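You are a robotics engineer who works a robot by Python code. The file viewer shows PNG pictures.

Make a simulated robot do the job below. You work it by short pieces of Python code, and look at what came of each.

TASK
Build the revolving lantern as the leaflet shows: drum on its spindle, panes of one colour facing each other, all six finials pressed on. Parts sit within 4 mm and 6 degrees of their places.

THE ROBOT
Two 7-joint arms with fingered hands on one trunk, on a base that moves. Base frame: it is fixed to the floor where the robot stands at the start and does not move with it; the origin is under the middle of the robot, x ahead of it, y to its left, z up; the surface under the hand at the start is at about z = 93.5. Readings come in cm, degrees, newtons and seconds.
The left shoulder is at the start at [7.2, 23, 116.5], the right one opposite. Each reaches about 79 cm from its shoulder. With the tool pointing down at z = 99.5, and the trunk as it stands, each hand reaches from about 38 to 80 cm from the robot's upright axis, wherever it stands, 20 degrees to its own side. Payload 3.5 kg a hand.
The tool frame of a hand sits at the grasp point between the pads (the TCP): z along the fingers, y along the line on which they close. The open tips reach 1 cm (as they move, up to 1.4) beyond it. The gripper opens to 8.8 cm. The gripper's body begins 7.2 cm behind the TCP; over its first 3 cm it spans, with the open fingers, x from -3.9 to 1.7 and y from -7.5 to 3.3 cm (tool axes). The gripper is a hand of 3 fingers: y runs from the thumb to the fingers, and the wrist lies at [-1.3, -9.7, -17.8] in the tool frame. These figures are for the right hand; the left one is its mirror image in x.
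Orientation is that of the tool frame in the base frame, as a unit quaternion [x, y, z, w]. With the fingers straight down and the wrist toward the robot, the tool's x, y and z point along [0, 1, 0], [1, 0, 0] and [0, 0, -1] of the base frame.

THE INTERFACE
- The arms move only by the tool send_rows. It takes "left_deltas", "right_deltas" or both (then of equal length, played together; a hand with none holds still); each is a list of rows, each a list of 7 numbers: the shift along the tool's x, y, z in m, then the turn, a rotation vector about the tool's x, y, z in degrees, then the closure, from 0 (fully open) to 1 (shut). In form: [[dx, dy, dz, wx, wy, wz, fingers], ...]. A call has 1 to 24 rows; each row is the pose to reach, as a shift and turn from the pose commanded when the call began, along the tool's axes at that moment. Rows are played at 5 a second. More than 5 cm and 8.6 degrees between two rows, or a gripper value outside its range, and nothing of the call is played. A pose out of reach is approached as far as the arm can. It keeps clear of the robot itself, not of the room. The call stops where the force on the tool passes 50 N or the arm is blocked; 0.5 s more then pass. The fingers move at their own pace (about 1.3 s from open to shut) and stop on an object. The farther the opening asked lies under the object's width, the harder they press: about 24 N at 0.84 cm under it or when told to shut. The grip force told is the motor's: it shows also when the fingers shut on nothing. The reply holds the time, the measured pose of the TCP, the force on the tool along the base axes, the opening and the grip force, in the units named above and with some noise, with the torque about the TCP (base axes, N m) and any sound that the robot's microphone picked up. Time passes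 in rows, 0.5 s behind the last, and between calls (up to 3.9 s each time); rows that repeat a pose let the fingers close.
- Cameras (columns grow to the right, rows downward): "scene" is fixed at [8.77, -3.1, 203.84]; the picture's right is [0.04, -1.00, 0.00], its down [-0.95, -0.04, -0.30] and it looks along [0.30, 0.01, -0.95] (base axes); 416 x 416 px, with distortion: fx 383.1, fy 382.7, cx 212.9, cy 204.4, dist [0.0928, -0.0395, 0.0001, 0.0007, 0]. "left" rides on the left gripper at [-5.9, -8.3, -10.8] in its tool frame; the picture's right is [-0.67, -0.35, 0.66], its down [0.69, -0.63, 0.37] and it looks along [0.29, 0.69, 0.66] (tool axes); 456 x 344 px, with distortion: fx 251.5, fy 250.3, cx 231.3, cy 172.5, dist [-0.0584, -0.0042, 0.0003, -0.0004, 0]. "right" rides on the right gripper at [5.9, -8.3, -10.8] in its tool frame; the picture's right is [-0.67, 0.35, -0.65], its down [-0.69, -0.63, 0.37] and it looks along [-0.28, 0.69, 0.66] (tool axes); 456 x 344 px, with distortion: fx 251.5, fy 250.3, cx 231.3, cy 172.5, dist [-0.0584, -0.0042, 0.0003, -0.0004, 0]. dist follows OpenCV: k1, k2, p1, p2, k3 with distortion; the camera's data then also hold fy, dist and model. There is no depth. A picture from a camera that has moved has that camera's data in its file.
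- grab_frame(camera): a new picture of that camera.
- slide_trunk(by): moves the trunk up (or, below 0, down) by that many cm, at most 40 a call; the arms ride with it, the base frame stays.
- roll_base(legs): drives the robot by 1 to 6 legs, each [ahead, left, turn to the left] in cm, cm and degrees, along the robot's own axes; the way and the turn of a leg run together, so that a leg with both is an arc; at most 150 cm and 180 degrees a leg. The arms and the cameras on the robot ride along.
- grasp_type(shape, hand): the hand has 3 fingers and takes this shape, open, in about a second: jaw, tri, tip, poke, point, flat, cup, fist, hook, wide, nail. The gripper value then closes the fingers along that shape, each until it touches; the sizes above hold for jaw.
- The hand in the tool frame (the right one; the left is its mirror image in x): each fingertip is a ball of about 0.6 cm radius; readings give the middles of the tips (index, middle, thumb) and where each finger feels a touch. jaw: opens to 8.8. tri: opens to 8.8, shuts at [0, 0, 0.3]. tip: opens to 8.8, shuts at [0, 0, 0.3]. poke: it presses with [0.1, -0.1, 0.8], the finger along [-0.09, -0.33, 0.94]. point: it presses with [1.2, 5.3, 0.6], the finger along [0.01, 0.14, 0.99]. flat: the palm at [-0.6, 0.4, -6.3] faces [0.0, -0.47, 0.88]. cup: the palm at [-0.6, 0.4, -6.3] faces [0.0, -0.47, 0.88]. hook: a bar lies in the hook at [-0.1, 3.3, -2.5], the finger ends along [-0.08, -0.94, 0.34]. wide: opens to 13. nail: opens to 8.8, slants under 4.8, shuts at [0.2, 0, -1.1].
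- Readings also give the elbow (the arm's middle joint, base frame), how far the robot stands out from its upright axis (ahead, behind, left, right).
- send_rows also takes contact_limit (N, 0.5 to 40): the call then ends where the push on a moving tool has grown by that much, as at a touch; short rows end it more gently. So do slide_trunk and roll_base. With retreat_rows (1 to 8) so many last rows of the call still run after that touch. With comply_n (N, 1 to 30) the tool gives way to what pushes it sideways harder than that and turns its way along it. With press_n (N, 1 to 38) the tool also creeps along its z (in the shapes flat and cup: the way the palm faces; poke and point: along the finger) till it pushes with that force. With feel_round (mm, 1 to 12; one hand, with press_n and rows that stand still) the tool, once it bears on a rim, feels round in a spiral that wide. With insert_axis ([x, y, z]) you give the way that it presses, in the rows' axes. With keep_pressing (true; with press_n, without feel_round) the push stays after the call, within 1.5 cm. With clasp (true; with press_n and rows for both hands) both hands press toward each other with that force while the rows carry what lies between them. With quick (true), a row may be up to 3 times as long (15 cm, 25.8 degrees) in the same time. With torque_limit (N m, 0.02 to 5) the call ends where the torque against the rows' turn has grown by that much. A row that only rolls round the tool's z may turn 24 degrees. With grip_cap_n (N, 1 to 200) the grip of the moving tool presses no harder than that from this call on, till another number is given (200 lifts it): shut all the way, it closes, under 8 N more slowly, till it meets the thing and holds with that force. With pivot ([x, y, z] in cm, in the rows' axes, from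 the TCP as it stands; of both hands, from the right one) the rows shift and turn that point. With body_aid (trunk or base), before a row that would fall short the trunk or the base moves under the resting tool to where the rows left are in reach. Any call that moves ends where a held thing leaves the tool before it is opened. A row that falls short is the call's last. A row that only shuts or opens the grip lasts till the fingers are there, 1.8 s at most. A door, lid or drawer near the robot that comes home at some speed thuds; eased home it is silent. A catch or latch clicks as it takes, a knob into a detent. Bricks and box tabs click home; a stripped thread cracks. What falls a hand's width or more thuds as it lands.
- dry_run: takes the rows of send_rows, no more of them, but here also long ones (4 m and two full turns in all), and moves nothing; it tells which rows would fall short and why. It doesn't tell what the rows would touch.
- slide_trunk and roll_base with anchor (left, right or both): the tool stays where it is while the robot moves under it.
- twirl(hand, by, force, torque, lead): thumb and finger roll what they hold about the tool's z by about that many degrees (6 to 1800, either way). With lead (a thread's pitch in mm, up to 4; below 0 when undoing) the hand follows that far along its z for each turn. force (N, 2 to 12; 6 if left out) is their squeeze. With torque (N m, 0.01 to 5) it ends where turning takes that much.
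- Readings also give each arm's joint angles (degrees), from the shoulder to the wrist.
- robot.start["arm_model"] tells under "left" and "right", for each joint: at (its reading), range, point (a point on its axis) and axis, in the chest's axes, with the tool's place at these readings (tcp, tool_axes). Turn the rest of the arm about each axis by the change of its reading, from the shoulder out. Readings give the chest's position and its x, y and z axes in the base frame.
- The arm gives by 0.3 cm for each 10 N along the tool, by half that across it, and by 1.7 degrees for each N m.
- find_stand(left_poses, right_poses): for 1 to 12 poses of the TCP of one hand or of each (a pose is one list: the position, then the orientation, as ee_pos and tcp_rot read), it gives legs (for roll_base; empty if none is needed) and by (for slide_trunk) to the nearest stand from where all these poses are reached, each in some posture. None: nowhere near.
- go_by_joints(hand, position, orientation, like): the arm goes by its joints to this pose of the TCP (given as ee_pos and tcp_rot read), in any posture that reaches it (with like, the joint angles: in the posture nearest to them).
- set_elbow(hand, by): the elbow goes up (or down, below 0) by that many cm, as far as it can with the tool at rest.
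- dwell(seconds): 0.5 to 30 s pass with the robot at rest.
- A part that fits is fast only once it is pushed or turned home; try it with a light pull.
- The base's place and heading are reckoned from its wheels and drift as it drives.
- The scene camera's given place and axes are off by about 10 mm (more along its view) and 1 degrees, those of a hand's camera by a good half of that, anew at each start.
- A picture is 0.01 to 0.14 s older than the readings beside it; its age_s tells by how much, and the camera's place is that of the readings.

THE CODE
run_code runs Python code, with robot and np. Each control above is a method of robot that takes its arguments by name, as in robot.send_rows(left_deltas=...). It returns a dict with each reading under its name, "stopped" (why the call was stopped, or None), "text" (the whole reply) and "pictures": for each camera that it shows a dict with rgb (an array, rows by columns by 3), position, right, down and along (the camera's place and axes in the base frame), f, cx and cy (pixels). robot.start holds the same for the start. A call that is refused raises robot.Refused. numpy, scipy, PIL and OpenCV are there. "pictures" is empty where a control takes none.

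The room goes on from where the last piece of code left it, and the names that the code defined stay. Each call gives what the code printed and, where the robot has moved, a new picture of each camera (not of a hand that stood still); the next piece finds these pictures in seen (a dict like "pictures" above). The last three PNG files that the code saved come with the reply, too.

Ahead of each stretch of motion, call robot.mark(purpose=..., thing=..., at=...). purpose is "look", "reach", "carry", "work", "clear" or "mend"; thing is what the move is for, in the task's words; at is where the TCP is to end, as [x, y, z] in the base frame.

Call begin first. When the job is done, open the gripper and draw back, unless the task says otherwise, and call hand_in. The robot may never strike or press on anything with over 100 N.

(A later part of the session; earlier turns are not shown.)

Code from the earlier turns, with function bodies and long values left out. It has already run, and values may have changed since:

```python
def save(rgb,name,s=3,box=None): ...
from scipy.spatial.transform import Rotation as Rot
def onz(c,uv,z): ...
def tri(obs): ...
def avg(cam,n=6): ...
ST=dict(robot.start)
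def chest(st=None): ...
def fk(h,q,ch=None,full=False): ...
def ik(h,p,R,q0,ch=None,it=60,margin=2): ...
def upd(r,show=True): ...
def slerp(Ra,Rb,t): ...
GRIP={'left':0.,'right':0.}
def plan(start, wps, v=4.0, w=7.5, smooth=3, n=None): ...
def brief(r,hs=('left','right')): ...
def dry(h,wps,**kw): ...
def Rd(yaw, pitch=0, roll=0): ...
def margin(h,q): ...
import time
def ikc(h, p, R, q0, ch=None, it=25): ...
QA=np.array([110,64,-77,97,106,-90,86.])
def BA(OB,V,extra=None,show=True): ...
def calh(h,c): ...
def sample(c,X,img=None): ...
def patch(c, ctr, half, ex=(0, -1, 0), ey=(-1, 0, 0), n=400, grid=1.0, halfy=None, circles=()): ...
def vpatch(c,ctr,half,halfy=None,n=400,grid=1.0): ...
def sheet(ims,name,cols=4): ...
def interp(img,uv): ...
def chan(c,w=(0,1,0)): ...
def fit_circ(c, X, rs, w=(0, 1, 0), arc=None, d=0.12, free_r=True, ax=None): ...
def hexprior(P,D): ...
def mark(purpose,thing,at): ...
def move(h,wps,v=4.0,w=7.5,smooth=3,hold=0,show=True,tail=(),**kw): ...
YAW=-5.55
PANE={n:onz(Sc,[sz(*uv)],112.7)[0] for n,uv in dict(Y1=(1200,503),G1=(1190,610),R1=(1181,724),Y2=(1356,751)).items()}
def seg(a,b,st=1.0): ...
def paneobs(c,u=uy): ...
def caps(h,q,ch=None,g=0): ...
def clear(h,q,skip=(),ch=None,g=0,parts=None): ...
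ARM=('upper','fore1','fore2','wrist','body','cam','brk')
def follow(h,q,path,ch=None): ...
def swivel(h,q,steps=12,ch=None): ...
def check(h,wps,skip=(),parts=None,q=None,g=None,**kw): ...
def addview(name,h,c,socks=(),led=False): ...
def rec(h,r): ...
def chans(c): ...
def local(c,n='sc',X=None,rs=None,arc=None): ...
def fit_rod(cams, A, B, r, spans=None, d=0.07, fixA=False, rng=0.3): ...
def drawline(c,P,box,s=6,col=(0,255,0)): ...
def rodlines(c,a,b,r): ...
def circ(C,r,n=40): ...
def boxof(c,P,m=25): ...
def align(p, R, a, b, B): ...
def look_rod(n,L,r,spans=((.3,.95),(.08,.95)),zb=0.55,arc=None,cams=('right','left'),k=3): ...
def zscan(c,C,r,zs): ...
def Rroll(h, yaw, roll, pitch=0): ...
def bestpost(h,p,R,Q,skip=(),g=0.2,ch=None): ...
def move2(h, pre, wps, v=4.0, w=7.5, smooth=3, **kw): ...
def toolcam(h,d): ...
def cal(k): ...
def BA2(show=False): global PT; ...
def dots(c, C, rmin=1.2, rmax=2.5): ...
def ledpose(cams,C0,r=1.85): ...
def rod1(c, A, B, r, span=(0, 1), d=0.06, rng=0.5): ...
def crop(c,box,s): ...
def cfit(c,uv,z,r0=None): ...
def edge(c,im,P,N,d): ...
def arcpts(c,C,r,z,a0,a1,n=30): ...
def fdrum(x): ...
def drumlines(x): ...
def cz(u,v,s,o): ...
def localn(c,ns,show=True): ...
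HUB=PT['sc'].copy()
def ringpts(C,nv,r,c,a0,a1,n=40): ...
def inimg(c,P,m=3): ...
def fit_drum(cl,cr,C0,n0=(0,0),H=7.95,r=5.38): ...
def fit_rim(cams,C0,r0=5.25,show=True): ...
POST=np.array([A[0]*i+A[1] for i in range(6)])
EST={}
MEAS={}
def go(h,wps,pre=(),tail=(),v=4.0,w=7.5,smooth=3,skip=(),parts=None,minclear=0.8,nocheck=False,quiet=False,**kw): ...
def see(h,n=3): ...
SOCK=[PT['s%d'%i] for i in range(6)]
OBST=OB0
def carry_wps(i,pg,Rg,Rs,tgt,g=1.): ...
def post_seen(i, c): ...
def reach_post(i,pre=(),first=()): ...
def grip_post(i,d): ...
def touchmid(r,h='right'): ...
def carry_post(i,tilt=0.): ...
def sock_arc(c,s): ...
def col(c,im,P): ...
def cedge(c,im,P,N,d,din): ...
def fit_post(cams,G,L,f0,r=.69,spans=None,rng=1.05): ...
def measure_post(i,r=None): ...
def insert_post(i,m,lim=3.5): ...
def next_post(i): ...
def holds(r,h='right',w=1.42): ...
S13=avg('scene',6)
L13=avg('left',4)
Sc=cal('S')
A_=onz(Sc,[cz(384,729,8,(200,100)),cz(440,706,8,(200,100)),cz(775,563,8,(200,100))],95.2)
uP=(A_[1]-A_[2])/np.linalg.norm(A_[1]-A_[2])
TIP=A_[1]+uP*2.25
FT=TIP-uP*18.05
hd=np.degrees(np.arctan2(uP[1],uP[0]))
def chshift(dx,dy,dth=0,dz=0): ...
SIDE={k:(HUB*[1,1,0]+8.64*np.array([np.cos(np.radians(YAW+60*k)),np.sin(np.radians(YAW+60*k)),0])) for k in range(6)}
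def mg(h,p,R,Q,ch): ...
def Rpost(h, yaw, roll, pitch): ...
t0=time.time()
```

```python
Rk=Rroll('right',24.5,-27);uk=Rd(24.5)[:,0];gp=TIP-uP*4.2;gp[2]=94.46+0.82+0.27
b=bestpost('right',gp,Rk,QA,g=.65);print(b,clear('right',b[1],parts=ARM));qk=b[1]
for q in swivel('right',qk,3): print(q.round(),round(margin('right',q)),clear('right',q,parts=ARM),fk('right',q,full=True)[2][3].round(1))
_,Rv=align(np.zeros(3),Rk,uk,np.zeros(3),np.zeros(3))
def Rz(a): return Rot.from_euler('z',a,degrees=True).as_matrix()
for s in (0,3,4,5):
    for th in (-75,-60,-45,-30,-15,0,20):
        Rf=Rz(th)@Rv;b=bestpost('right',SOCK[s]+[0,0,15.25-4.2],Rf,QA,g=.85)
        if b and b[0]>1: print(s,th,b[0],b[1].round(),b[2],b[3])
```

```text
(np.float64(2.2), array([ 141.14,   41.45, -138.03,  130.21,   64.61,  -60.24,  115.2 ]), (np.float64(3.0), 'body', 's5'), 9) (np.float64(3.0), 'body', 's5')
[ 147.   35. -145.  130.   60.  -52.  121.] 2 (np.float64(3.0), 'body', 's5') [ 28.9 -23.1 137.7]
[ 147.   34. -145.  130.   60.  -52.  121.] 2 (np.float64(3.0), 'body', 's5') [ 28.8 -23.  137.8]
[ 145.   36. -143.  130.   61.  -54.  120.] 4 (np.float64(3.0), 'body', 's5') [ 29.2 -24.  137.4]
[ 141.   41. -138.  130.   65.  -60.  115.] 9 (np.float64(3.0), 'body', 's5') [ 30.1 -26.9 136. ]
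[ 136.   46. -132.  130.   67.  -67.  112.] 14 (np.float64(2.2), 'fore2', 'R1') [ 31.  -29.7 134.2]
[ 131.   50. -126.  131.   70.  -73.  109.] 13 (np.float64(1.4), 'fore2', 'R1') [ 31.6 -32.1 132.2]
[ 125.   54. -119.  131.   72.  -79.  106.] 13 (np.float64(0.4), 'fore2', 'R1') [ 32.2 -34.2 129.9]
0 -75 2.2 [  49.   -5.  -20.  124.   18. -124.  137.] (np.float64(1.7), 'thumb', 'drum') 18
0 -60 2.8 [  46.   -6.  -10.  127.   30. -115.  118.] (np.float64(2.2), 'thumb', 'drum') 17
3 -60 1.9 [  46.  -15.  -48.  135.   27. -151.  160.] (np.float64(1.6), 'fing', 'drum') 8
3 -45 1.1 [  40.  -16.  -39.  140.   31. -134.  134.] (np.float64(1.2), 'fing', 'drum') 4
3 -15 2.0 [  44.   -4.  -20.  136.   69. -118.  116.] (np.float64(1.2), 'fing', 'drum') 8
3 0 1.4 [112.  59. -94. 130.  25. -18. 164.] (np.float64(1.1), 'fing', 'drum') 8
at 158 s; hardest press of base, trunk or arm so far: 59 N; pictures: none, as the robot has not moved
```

```python
OBST['edge']=seg([26.5,-44,94.5],[36.3,56,94.5],1.5)
def trypath(qs,wps,ch=None,skip=(),g=.85,h='right'):
    p0,R0_=fk(h,qs,ch);path=plan((p0,R0_,g),wps);f=follow(h,qs,path,ch)
    cl=min((clear(h,a,skip,ch,gg) for a,e,gg in f[3:]),key=lambda x:x[0]);dq=max(np.abs(b[0]-a[0]).max() for a,b in zip([(qs,)]+f[:-1],f))
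    return dict(err=round(max(e for _,e,_ in f),2),mg=round(min(margin(h,a) for a,_,_ in f)),dq=round(dq),cl=cl,q=f[-1][0].round(),n=len(path))
t0=time.time()
for dx,dy in ((0,0),(-8,0),(-10,-4)):
    ch=chshift(dx,dy);b=bestpost('right',gp,Rk,QA,g=.65,ch=ch);qs=b[1];print((dx,dy),b[0],b[2],b[3])
    for nm,P in [('s%d'%s,SOCK[s]) for s in (0,3,4,5)]+[('h1',np.r_[POST[0,:2],97.3])]:
        for th in (-75,-60,-45,-30,-15,0,15):
            Rf=Rz(th)@Rv;pf=P+[0,0,15.25-4.2]
            o=trypath(qs,[(gp+[1,0,16],Rk,.85),(gp+[1,3,21],slerp(Rk,Rf,.6),.85),(pf+[0,0,5.5],Rf,.85),(pf,Rf,.85)],ch)
            if o['err']<.1 and o['cl'][0]>.8 and o['mg']>2: print('  ',nm,th,o)
print(time.time()-t0)
```

```text
(0, 0) 2.2 (np.float64(3.0), 'body', 's5') 9
   s3 0 {'err': np.float64(0.0), 'mg': 5, 'dq': 11, 'cl': (np.float64(1.1), 'fing', 'drum'), 'q': array([ 131.,   54., -115.,  130.,  142.,   21.,   36.]), 'n': 21}
(-8, 0) 2.2 (np.float64(2.9), 'fore2', 'R1') 9
   s3 -15 {'err': np.float64(0.01), 'mg': 7, 'dq': 13, 'cl': (np.float64(1.2), 'fing', 'drum'), 'q': array([ 145.,   42., -133.,  122.,  137.,   35.,   53.]), 'n': 21}
   s3 0 {'err': np.float64(0.0), 'mg': 5, 'dq': 10, 'cl': (np.float64(1.1), 'fing', 'drum'), 'q': array([ 115.,   55., -101.,  113.,  154.,    1.,   25.]), 'n': 21}
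   s4 -15 {'err': np.float64(0.01), 'mg': 7, 'dq': 12, 'cl': (np.float64(2.3), 'fore2', 'R1'), 'q': array([ 138.,   67., -132.,  131.,  130.,   22.,   46.]), 'n': 20}
(-10, -4) 2.4 (np.float64(2.4), 'fore2', 'R1') 16
   s3 -15 {'err': np.float64(0.02), 'mg': 9, 'dq': 15, 'cl': (np.float64(1.2), 'fing', 'drum'), 'q': array([ 149.,   29., -138.,  113.,  132.,   37.,   67.]), 'n': 21}
   s3 0 {'err': np.float64(0.0), 'mg': 14, 'dq': 8, 'cl': (np.float64(1.1), 'fing', 'drum'), 'q': array([ 116.,   47., -100.,  104.,  143.,   -0.,   39.]), 'n': 21}
   s4 -15 {'err': np.float64(0.01), 'mg': 9, 'dq': 16, 'cl': (np.float64(2.3), 'fore2', 'R1'), 'q': array([ 144.,   52., -138.,  124.,  123.,   31.,   59.]), 'n': 20}
53.91285443305969
at 158 s; hardest press of base, trunk or arm so far: 59 N; pictures: none, as the robot has not moved
```

```python
qs=np.array([139.,43.5,-135.5,130.3,65.5,-63,113.8]);qs,_=ik('right',gp,Rk,qs)
for th in (0,6):
  for mid in ([1,3,21],[0,6,22],[-2,8,22]):
    Rf=Rz(th)@Rv;pf=SOCK[3]+[0,0,11.05]
    print(th,mid,trypath(qs,[(gp+[1,0,12],Rk,.85),(gp+mid,slerp(Rk,Rf,.6),.85),(pf+[0,0,5.5],Rf,.85),(pf,Rf,.85)]))
qh,_,_=check('right',[(gp+[0,0,20],Rk,.6)],q=qs,g=.6)
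qn=np.array(ST['right_joint angles']);print([ (fk('right',qn+(qh-qn)*t)[0].round(),clear('right',qn+(qh-qn)*t)[0]) for t in (.25,.5,.75,1)])
check('right',[(gp+[0,0,20],Rk,.6),(gp,Rk,.6)])
```

```text
0 [1, 3, 21] {'err': np.float64(0.0), 'mg': 10, 'dq': 11, 'cl': (np.float64(1.1), 'fing', 'drum'), 'q': array([ 133.,   54., -117.,  130.,  138.,   22.,   40.]), 'n': 20}
0 [0, 6, 22] {'err': np.float64(0.0), 'mg': 10, 'dq': 12, 'cl': (np.float64(1.1), 'fing', 'drum'), 'q': array([ 135.,   53., -119.,  130.,  134.,   23.,   44.]), 'n': 19}
0 [-2, 8, 22] {'err': np.float64(0.01), 'mg': 10, 'dq': 12, 'cl': (np.float64(1.1), 'fing', 'drum'), 'q': array([ 137.,   52., -121.,  130.,  130.,   25.,   48.]), 'n': 19}
6 [1, 3, 21] {'err': np.float64(0.0), 'mg': 8, 'dq': 10, 'cl': (np.float64(1.0), 'body', 'drum'), 'q': array([ 120.,   57., -103.,  126.,  149.,    7.,   27.]), 'n': 20}
6 [0, 6, 22] {'err': np.float64(0.0), 'mg': 10, 'dq': 10, 'cl': (np.float64(1.0), 'body', 'drum'), 'q': array([ 120.,   57., -104.,  126.,  145.,    8.,   31.]), 'n': 19}
6 [-2, 8, 22] {'err': np.float64(0.0), 'mg': 10, 'dq': 9, 'cl': (np.float64(1.0), 'body', 'drum'), 'q': array([ 121.,   57., -105.,  126.,  141.,    8.,   35.]), 'n': 19}
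check right rows 8 ikerr 0.00 margin 2 dq 9 clear (np.float64(3.2), 'fore2', 'R1') q [ 168.   56. -135.  121.  110.  -58.   67.] elbow [ 18. -32. 143.]
[(array([ 55., -13., 116.]), np.float64(5.0)), (array([ 52., -12., 116.]), np.float64(5.9)), (array([ 49., -12., 115.]), np.float64(8.3)), (array([ 47., -14., 116.]), np.float64(6.4))]
check right rows 12 ikerr 0.00 margin 13 dq 8 clear (np.float64(0.4), 'fore2', 'R1') q [ 125.   54. -119.  131.   71.  -79.  106.] elbow [ 32. -34. 130.]
at 158 s; hardest press of base, trunk or arm so far: 59 N; pictures: none, as the robot has not moved
```

```python
qh,_,_=check('right',[(gp+[0,0,12],Rk,.6)],q=qs,g=.6)
cl=[clear('right',qn+(qh-qn)*t)[0] for t in np.linspace(0,1,12)];print(cl)
assert min(cl)>2.5
mark('mend','fallen post',gp)
upd(robot.grasp_type(shape='jaw',hand='right'));GRIP['right']=0.
r=upd(robot.go_by_joints(hand='right',position=list(gp+[0,0,12]),orientation=list(Rot.from_matrix(Rk).as_quat()),like=list(qh)));brief(r,('right',))
MEAS['right']=rec('right',r);EST['right']=(gp+[0,0,12],Rk)
r=go('right',[(gp+[0,0,3.5],Rk,.55)],v=2.5,minclear=2)
cr=see('right');save(cr['rgb'],'r.png',3)
sheet([patch(cr,TIP-uP*9,11,ex=-uP,ey=np.cross([0,0,1],uP),n=1320,halfy=3)],'a.png')
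```

```text
check right rows 6 ikerr 0.00 margin 10 dq 7 clear (np.float64(3.2), 'fore2', 'R1') q [ 159.   52. -137.  128.   90.  -55.   86.] elbow [ 22. -31. 142.]
[np.float64(7.0), np.float64(6.3), np.float64(5.6), np.float64(5.5), np.float64(6.0), np.float64(6.8), np.float64(7.9), np.float64(8.9), np.float64(8.4), np.float64(7.6), np.float64(6.8), np.float64(6.0)]
t 160.6 stopped: None
  right pos [46.75, -14.29, 107.61] F [-0.4, -0.3, 0.5] T [-0.04, 0.0, 0.0] open 8.8 gf 0.0 q [157.8, 52.5, -135.4, 128.5, 89.8, -56.6, 86.9]
  | hardest press of base, trunk or arm so far: 59 N
  | stops so far: 1
plan 6 rows, clear (np.float64(4.5), 'fore2', 'R1') margin 11 dq 5
 t 162.9 stop: - | at [ 46.8  -14.07  98.96] err [ 0.09  0.14 -0.09] F [1.1, 0.0, -0.7] open 3.89 gf 0.1 touch None
at 163 s; hardest press of base, trunk or arm so far: 59 N; pictures: scene, right, r.png, a.png
```

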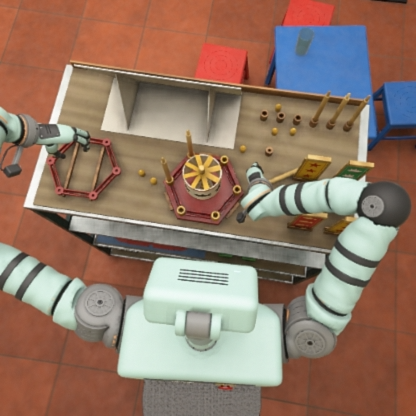

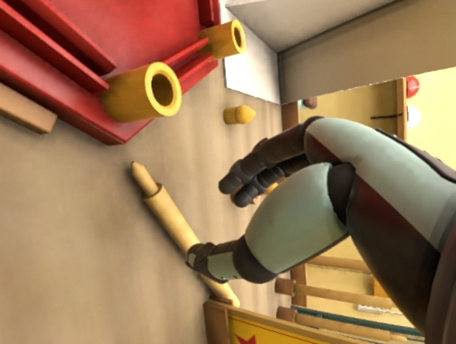

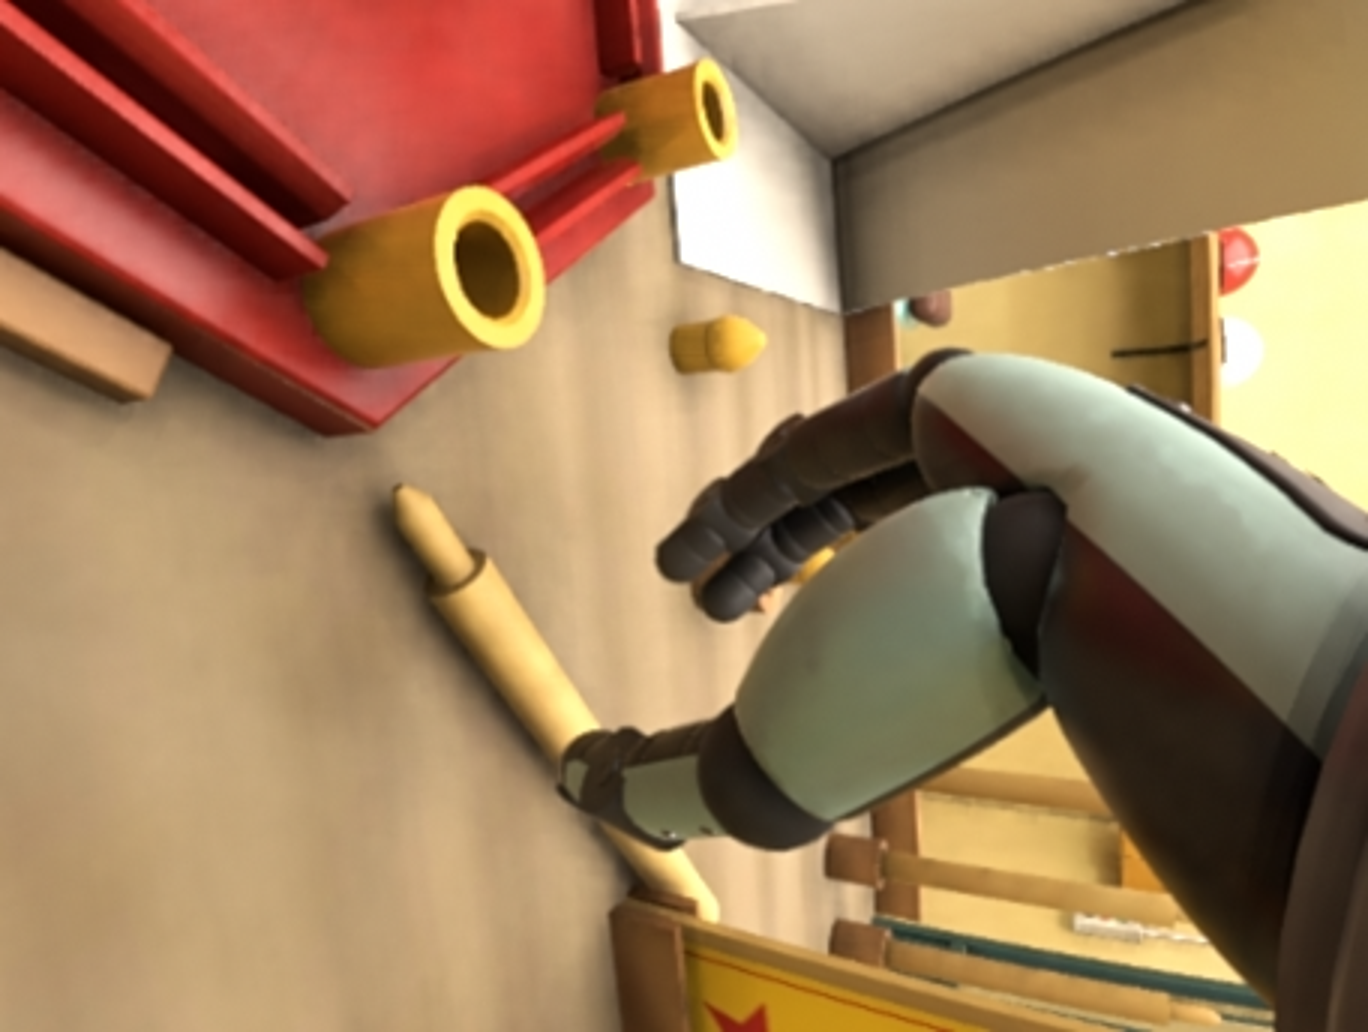

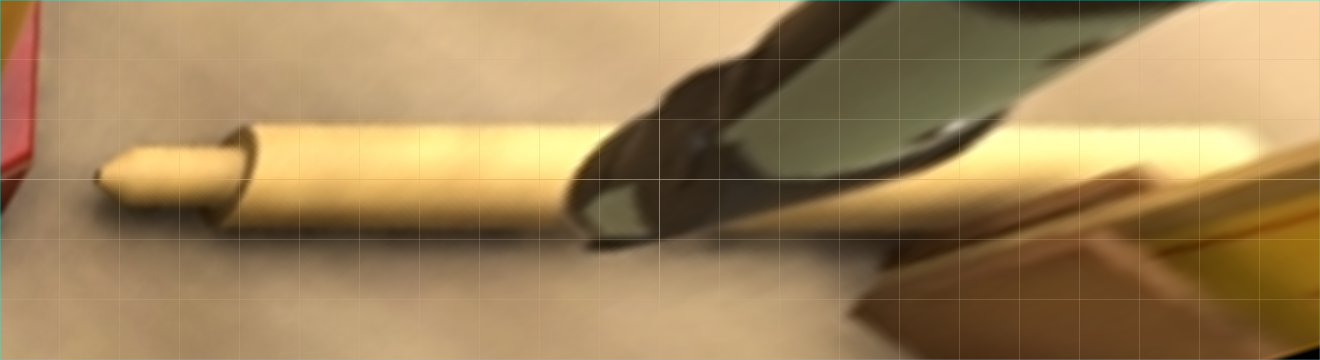

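```python
Rk=Rroll('right',26.5,-27);TIPn=TIP+uP*.35;gp=TIPn-uP*4.4;gp[2]=95.5
r=go('right',[(gp+[0,0,1.2],Rk,.62,1.),(gp,Rk,.64,.35)],smooth=2,minclear=1,contact_limit=3)
print(r['p']+np.array(r['right_fingertips'])@r['R'].T)
p,R=EST['right']
r=go('right',[(p,R,.75)],smooth=1,tail=(.85,.95,.95,.95),nocheck=True,grip_cap_n=15)
print(r['right_fingertips'],r['p']+np.array(r['right_fingertips'])@r['R'].T)
cr=see('right');save(cr['rgb'],'r.png',5,(130,120,330,330))
```

```text
plan 7 rows, clear (np.float64(1.3), 'fore2', 'R1') margin 13 dq 2
 t 165.4 stop: stopped in row 7 (right hand): the force on the tool changed by as much as  | at [ 46.72 -14.01  95.59] err [0.08 0.07 0.09] F [0.0, -0.6, 1.9] open 3.27 gf 0.0 touch [[0.76, 2.16, 1.01], None, None]
[[ 48.55 -12.81  95.07]
 [ 49.09 -13.9   95.74]
 [ 44.67 -15.12  95.44]]
 t 167.6 stop: - | at [ 46.74 -13.97  95.59] err [ 0.06  0.09 -0.04] F [1.4, -0.2, 1.6] open 1.48 gf 10.4 touch [[0.58, 0.98, 0.39], [-0.73, 0.77, 0.68], [0.14, -0.52, 0.21]]
[[0.5, 1.16, 0.36], [-0.88, 1.03, 0.19], [0.01, -0.84, 0.07]] [[ 47.65 -13.21  95.04]
 [ 48.05 -14.3   95.82]
 [ 45.99 -14.37  95.52]]
at 168 s; hardest press of base, trunk or arm so far: 59 N; pictures: scene, right, r.png
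```

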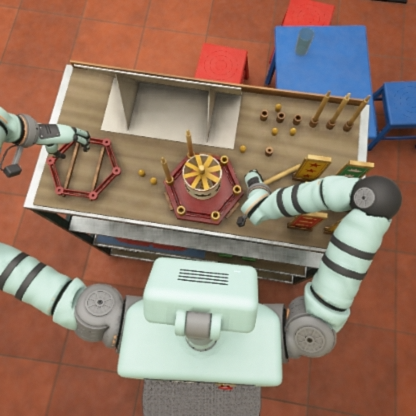

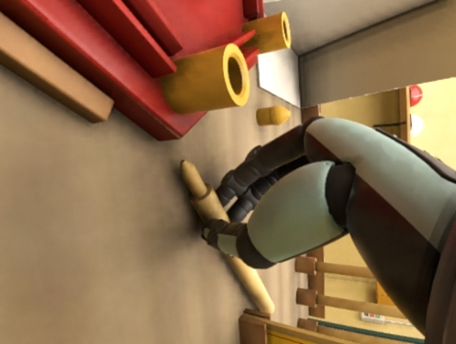

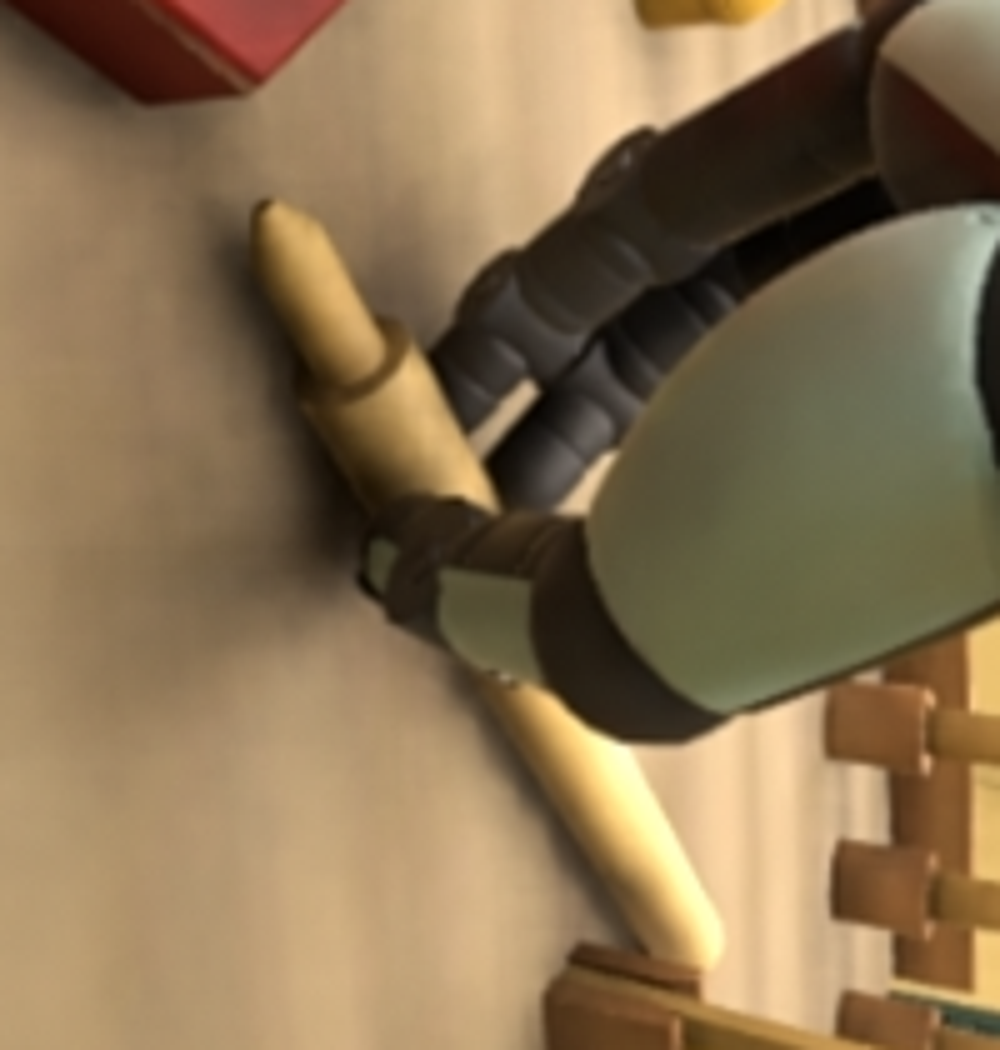

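```python
p,R=EST['right']
mark('mend','fallen post',SOCK[3]+[0,0,11])
r=go('right',[(p+[0.1,0,1.2],R,.95,.5),(p+[0.8,0.3,5],R,.95,1.2)],smooth=2,minclear=1)
print(r['right_fingertips'])
cr=see('right');save(cr['rgb'],'r.png',5,(130,120,330,330))
```

```text
plan 7 rows, clear (np.float64(1.5), 'fore2', 'R1') margin 13 dq 2
 t 169.4 stop: - | at [ 47.38 -13.77 100.52] err [-0.12 -0.04 -0.09] F [0.8, 0.2, -0.6] open 1.43 gf 10.5 touch [[0.54, 0.85, 0.29], None, [0.26, -0.36, 0.22]]
[[0.62, 1.2, 0.34], [-0.92, 0.99, 0.21], [0.01, -0.84, 0.07]]
at 169 s; hardest press of base, trunk or arm so far: 59 N; pictures: scene, right, r.png
```

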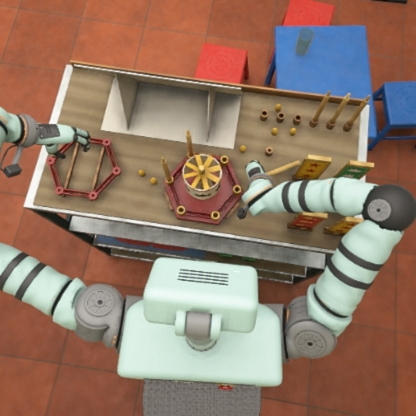

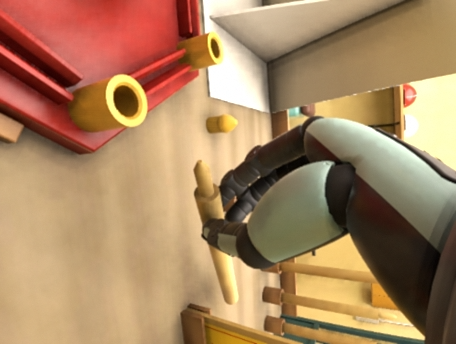

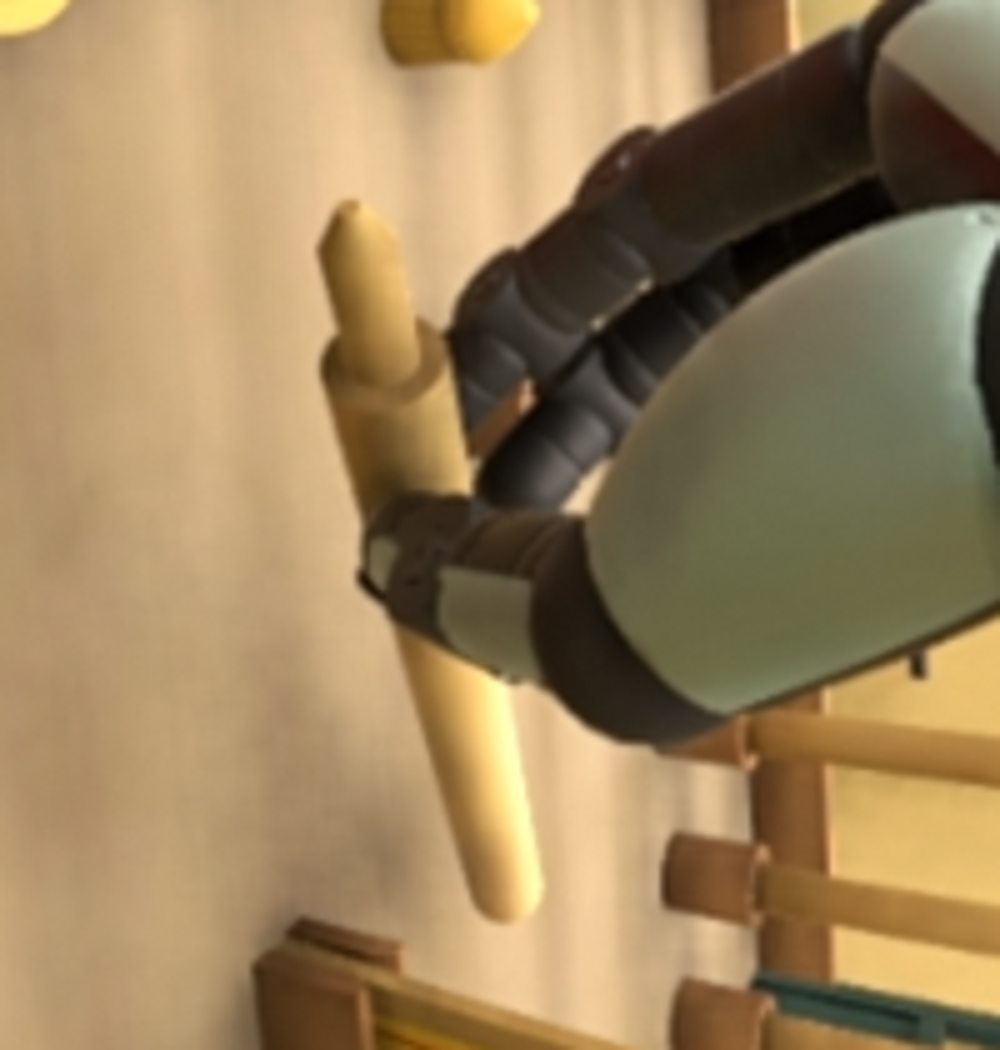

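```python
c0=see('right',2)
r=upd(robot.dwell(seconds=2));print(r['right_touch'],r['right_fingertips'],r['right_opening'],r['right_grip_force'],r.get('right_mean force'))
c1=see('right',2)
sheet([crop(c0,(170,140,270,320),6),crop(c1,(170,140,270,320),6)],'a.png')
```

```text
Traceback (most recent call last):
  File "code93", line 3, in <module>
    r=upd(robot.dwell(seconds=2));print(r['right_touch'],r['right_fingertips'],r['right_opening'],r['right_grip_force'],r.get('right_mean force'))
                                        ~^^^^^^^^^^^^^^^
KeyError: 'right_touch'
at 171 s; hardest press of base, trunk or arm so far: 59 N; pictures: scene, right
```

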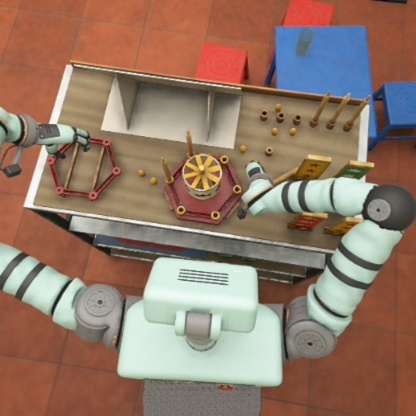

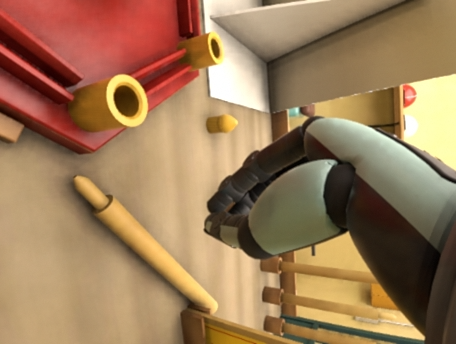

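```python
cr=see('right');Sc=cal('S');Sc['rgb']=avg('scene',4)['rgb']
sheet([patch(c,TIP-uP*9-[0,0,.05],11,ex=-uP,ey=np.cross([0,0,1],uP),n=1320,halfy=3) for c in (cr,Sc)],'a.png',1)
print(np.cross([0,0,1],uP),MEAS['right'][0],EST['right'][0])
```

```text
[-0.89 -0.46  0.  ] [ 47.38 -13.76 100.51] [ 47.46 -13.75 100.58]
at 171 s; hardest press of base, trunk or arm so far: 59 N; pictures: a.png
```

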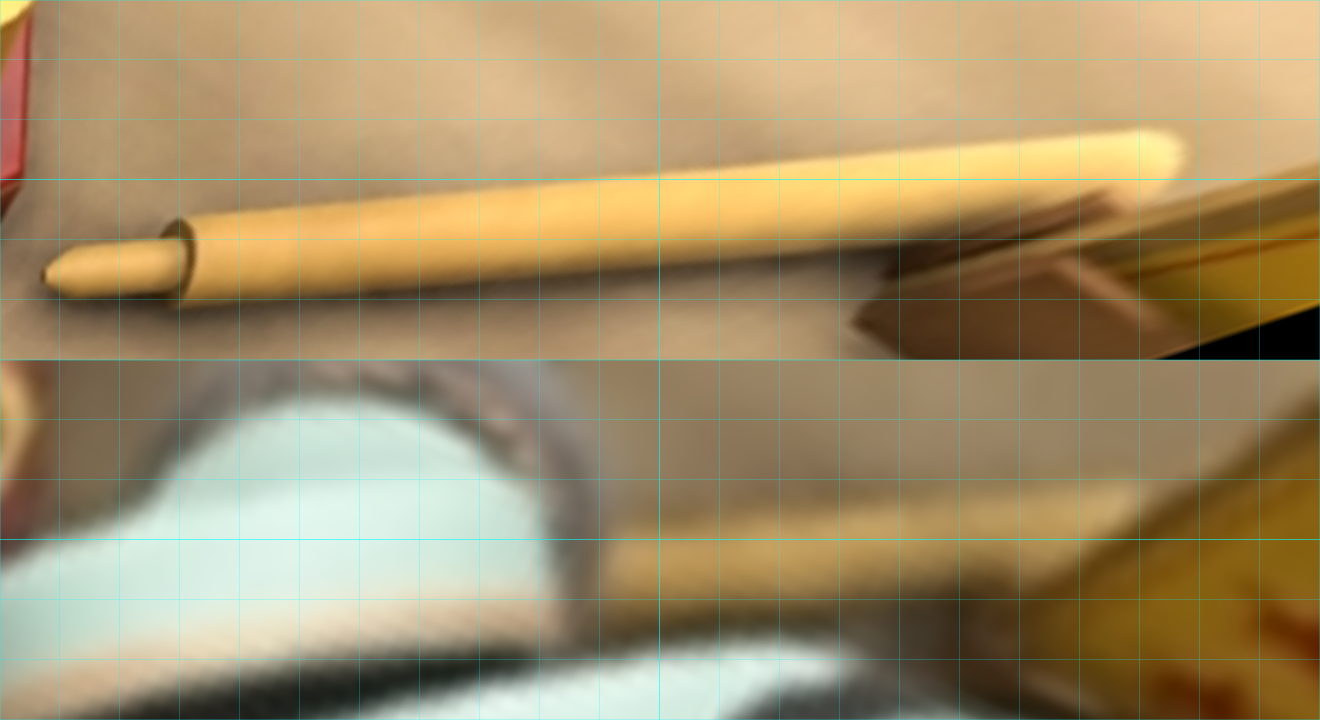

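```python
ctr=TIP-uP*9;eb=np.cross([0,0,1],uP)
T2=ctr+uP*10.3+eb*1.62;F2=ctr-uP*7.83-eb*.17;u2=(T2-F2)/np.linalg.norm(T2-F2);hd2=np.degrees(np.arctan2(u2[1],u2[0]));print(T2,hd2)
qn=np.array(ST['right_joint angles'])
for roll in (-27,-22):
    Rk=Rroll('right',hd2-90,roll);gp=T2-u2*3.9;gp[2]=95.42
    print(roll,trypath(qn,[(gp+[0,0,2],Rk,.6),(gp,Rk,.6)]))
    qg=follow('right',qn,plan(fk('right',qn)+(0,),[(gp,Rk,.6)]))[-1][0]
    W_=[(gp+[.8,0,4],Rk,1.),(gp+[2.5,0,9],Rroll('right',hd2-90,-12),1.),(gp+[3.5,0.5,13],Rroll('right',hd2-93,4),1.),(gp+[4,1,16],Rroll('right',28,10),1.),(gp+[5,3,20.5],Rroll('right',26,10),1.)]
    print('   ',trypath(qg,W_))
```

```text
[ 42.76 -10.05  95.2 ] 122.70619218910531
-27 {'err': np.float64(0.0), 'mg': 9, 'dq': 5, 'cl': (np.float64(0.9), 'fore2', 'R1'), 'q': array([ 129.,   52., -126.,  135.,   62.,  -71.,  107.]), 'n': 4}
    {'err': np.float64(0.01), 'mg': 9, 'dq': 12, 'cl': (np.float64(3.8), 'wrist', 'G1'), 'q': array([ 144.,   69., -117.,  107.,  131.,  -50.,   47.]), 'n': 10}
-22 {'err': np.float64(0.0), 'mg': 9, 'dq': 5, 'cl': (np.float64(0.0), 'fore2', 'R1'), 'q': array([ 128.,   56., -125.,  135.,   61.,  -65.,  103.]), 'n': 4}
    {'err': np.float64(0.01), 'mg': 9, 'dq': 13, 'cl': (np.float64(3.7), 'wrist', 'G1'), 'q': array([ 144.,   69., -117.,  107.,  132.,  -50.,   47.]), 'n': 9}
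at 171 s; hardest press of base, trunk or arm so far: 59 N; pictures: none, as the robot has not moved
```

```python
Rk=Rroll('right',hd2-90,-27);gp=T2-u2*3.9;gp[2]=95.40
mark('mend','fallen post',gp)
upd(robot.grasp_type(shape='tip',hand='right'));GRIP['right']=0.
r=upd(robot.set_elbow(hand='right',by=3.5));print(r['right_joint angles'])
r=go('right',[(gp+[0,0,2.8],Rk,.55,1.2),(gp+[0,0,1.6],Rk,.62,.6)],w=2.5,smooth=2,minclear=1.5)
cr=see('right');p,R=MEAS['right'];print(p+np.array(r['right_fingertips'])@R.T)
sheet([patch(cr,(T2-u2*3.9)*[1,1,0]+[0,0,95.16],6,ex=-u2,ey=np.cross([0,0,1],u2),n=1200,halfy=2.5,grid=.5),crop(cr,(130,120,330,330),4)],'a.png',1)
```

```text
[147.3, 46.9, -136.3, 129.3, 72.6, -56.3, 101.6]
plan 6 rows, clear (np.float64(1.7), 'fing', 's5') margin 9 dq 3
 t 175.1 stop: - | at [ 44.89 -13.35  97.05] err [ 0.02 -0.01  0.05] F [0.2, 0.3, 0.2] open 3.33 gf 0.2 touch None
[[ 46.49 -12.39  96.69]
 [ 43.95 -12.54 101.02]
 [ 43.07 -14.6   96.81]]
at 175 s; hardest press of base, trunk or arm so far: 59 N; pictures: scene, right, a.png
```

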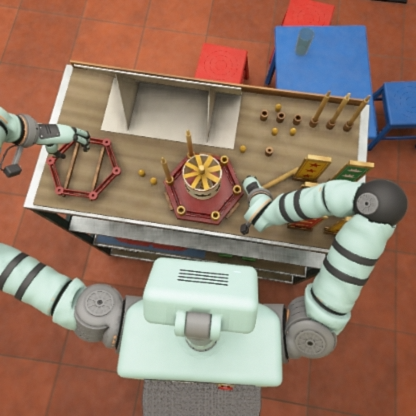

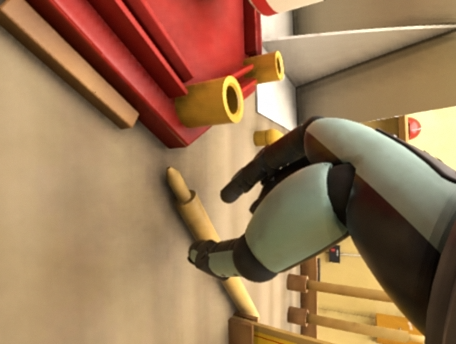

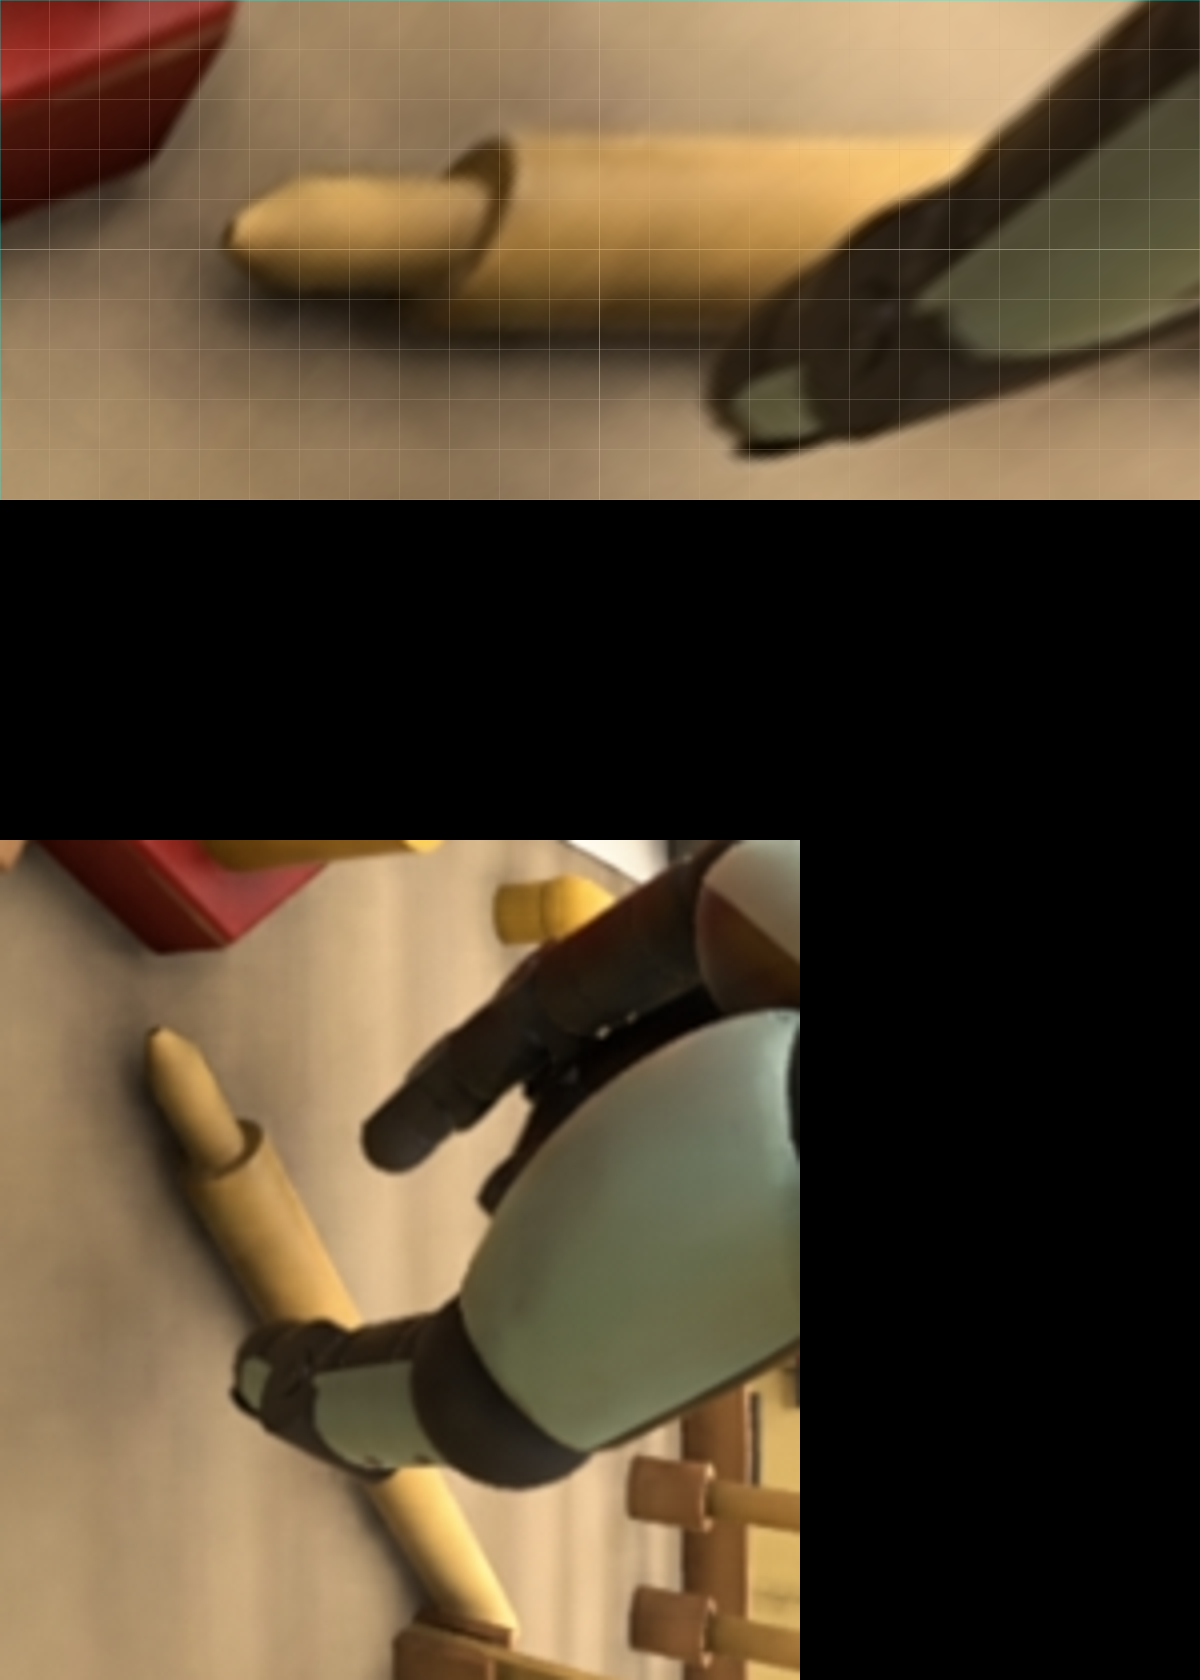

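```python
eb2=np.cross([0,0,1],u2);EST['right']=MEAS['right']
gp2=gp-u2*.25-eb2*.18;gp2[2]=95.25
r=go('right',[(gp2+[0,0,.7],Rk,.68,.5),(gp2,Rk,.7,.18)],smooth=1,minclear=.5,contact_limit=1.5)
print(r['p']+np.array(r['right_fingertips'])@r['R'].T)
p,R=EST['right']
r=go('right',[(p+[0,0,.03],R,.76)],smooth=1,tail=(.8,.84,.88,.92,1.,1.,1.,1.),nocheck=True,grip_cap_n=4)
print(r['right_fingertips'],r['p']+np.array(r['right_fingertips'])@r['R'].T)
cr=see('right');save(cr['rgb'],'r.png',5,(130,120,330,330))
```

```text
plan 7 rows, clear (np.float64(1.1), 'fing', 's5') margin 10 dq 1
 t 177.1 stop: stopped in row 7 (right hand): the force on the tool changed by as much as  | at [ 45.02 -13.41  95.24] err [-0.13  0.03 -0.01] F [-0.2, -0.9, 0.9] open 2.78 gf 0.0 touch [None, None, [0.24, -2.33, 0.92]]
[[ 46.78 -12.49  94.92]
 [ 44.14 -12.58  99.01]
 [ 43.43 -14.58  95.03]]
 t 178.1 stop: stopped in row 2 (right hand): the held thing left the tool; the commanded  | at [ 45.15 -13.61  95.3 ] err [ 0.13 -0.19  0.04] F [-0.7, -0.2, -0.9] open 2.15 gf 2.9 touch None
  | stopped in row 2 (right hand): the held thing left the tool; the commanded pose is now the measured one
[[0.1, 1.32, 0.28], [-0.7, -0.3, -4.37], [-0.03, -1.44, 0.16]] [[ 46.28 -12.93  95.  ]
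 [ 44.16 -12.59  99.51]
 [ 43.99 -14.47  95.18]]
at 178 s; hardest press of base, trunk or arm so far: 59 N; pictures: scene, right, r.png
```

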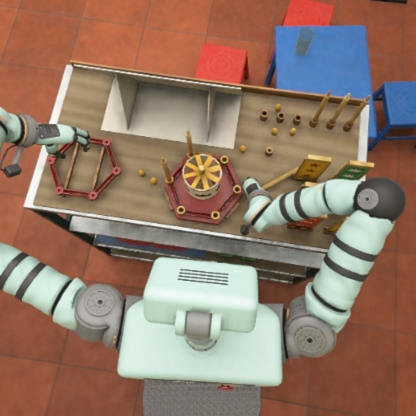

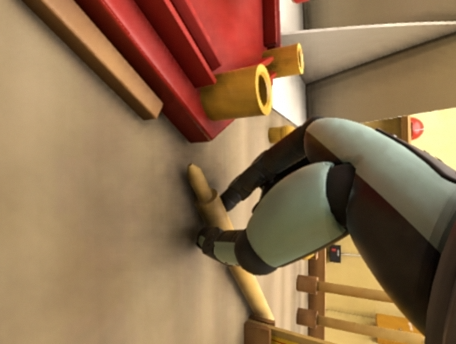

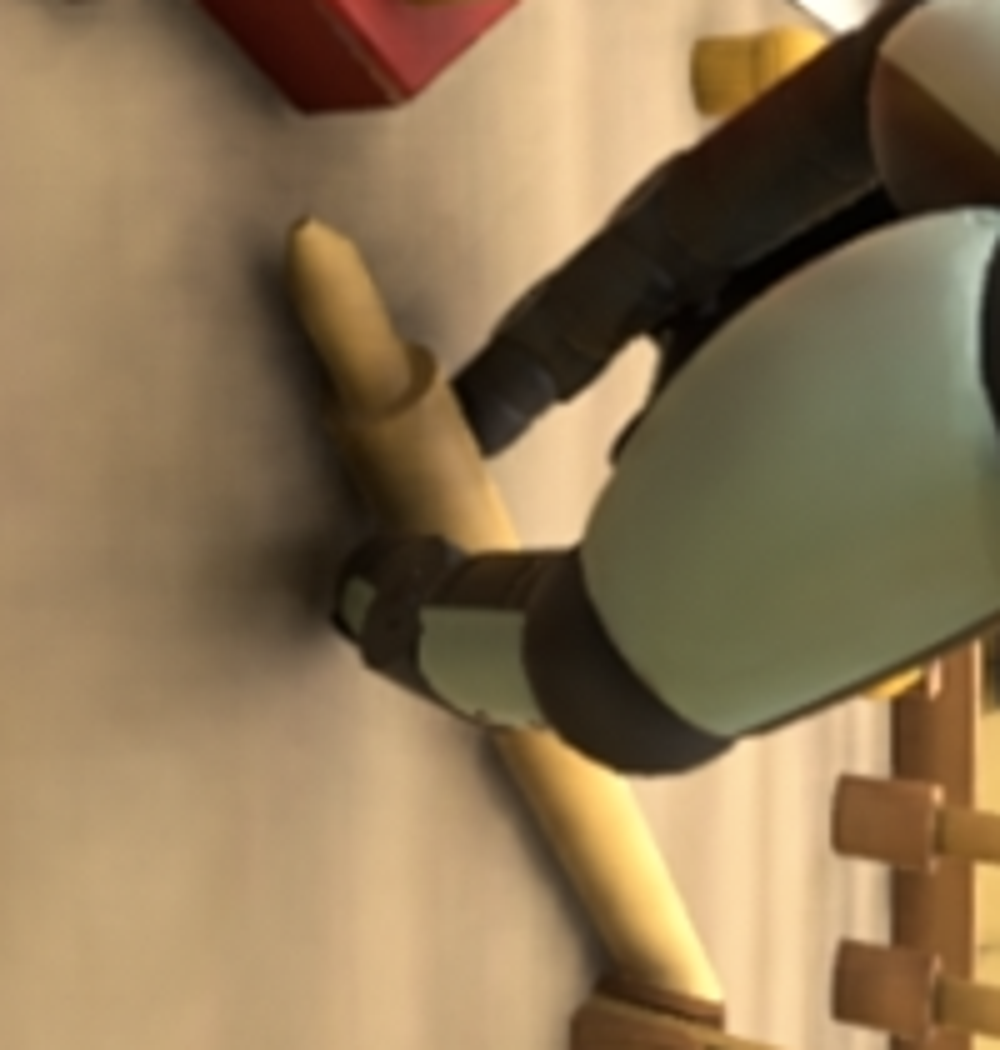

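```python
p,R=EST['right']
r=go('right',[(p+[0,0,.02],R,.68)],smooth=1,tail=(.68,1.,1.,1.,1.,1.,1.),nocheck=True,grip_cap_n=4)
print(r['right_fingertips'],r['p']+np.array(r['right_fingertips'])@r['R'].T)
cr=see('right');save(cr['rgb'],'r.png',5,(130,120,330,330))
```

```text
t 181.3 stop: - | at [ 45.15 -13.58  95.38] err [0.   0.03 0.06] F [1.0, -0.1, 2.4] open 0.71 gf 2.9 touch [[0.2, 0.82, 0.68], None, [0.14, -0.77, 0.28]]
[[0.09, 0.83, 0.41], [-0.68, -0.28, -4.54], [-0.02, -1.36, 0.36]] [[ 45.91 -13.22  94.97]
 [ 44.13 -12.47  99.73]
 [ 44.1  -14.47  95.08]]
at 181 s; hardest press of base, trunk or arm so far: 59 N; pictures: scene, right, r.png
```

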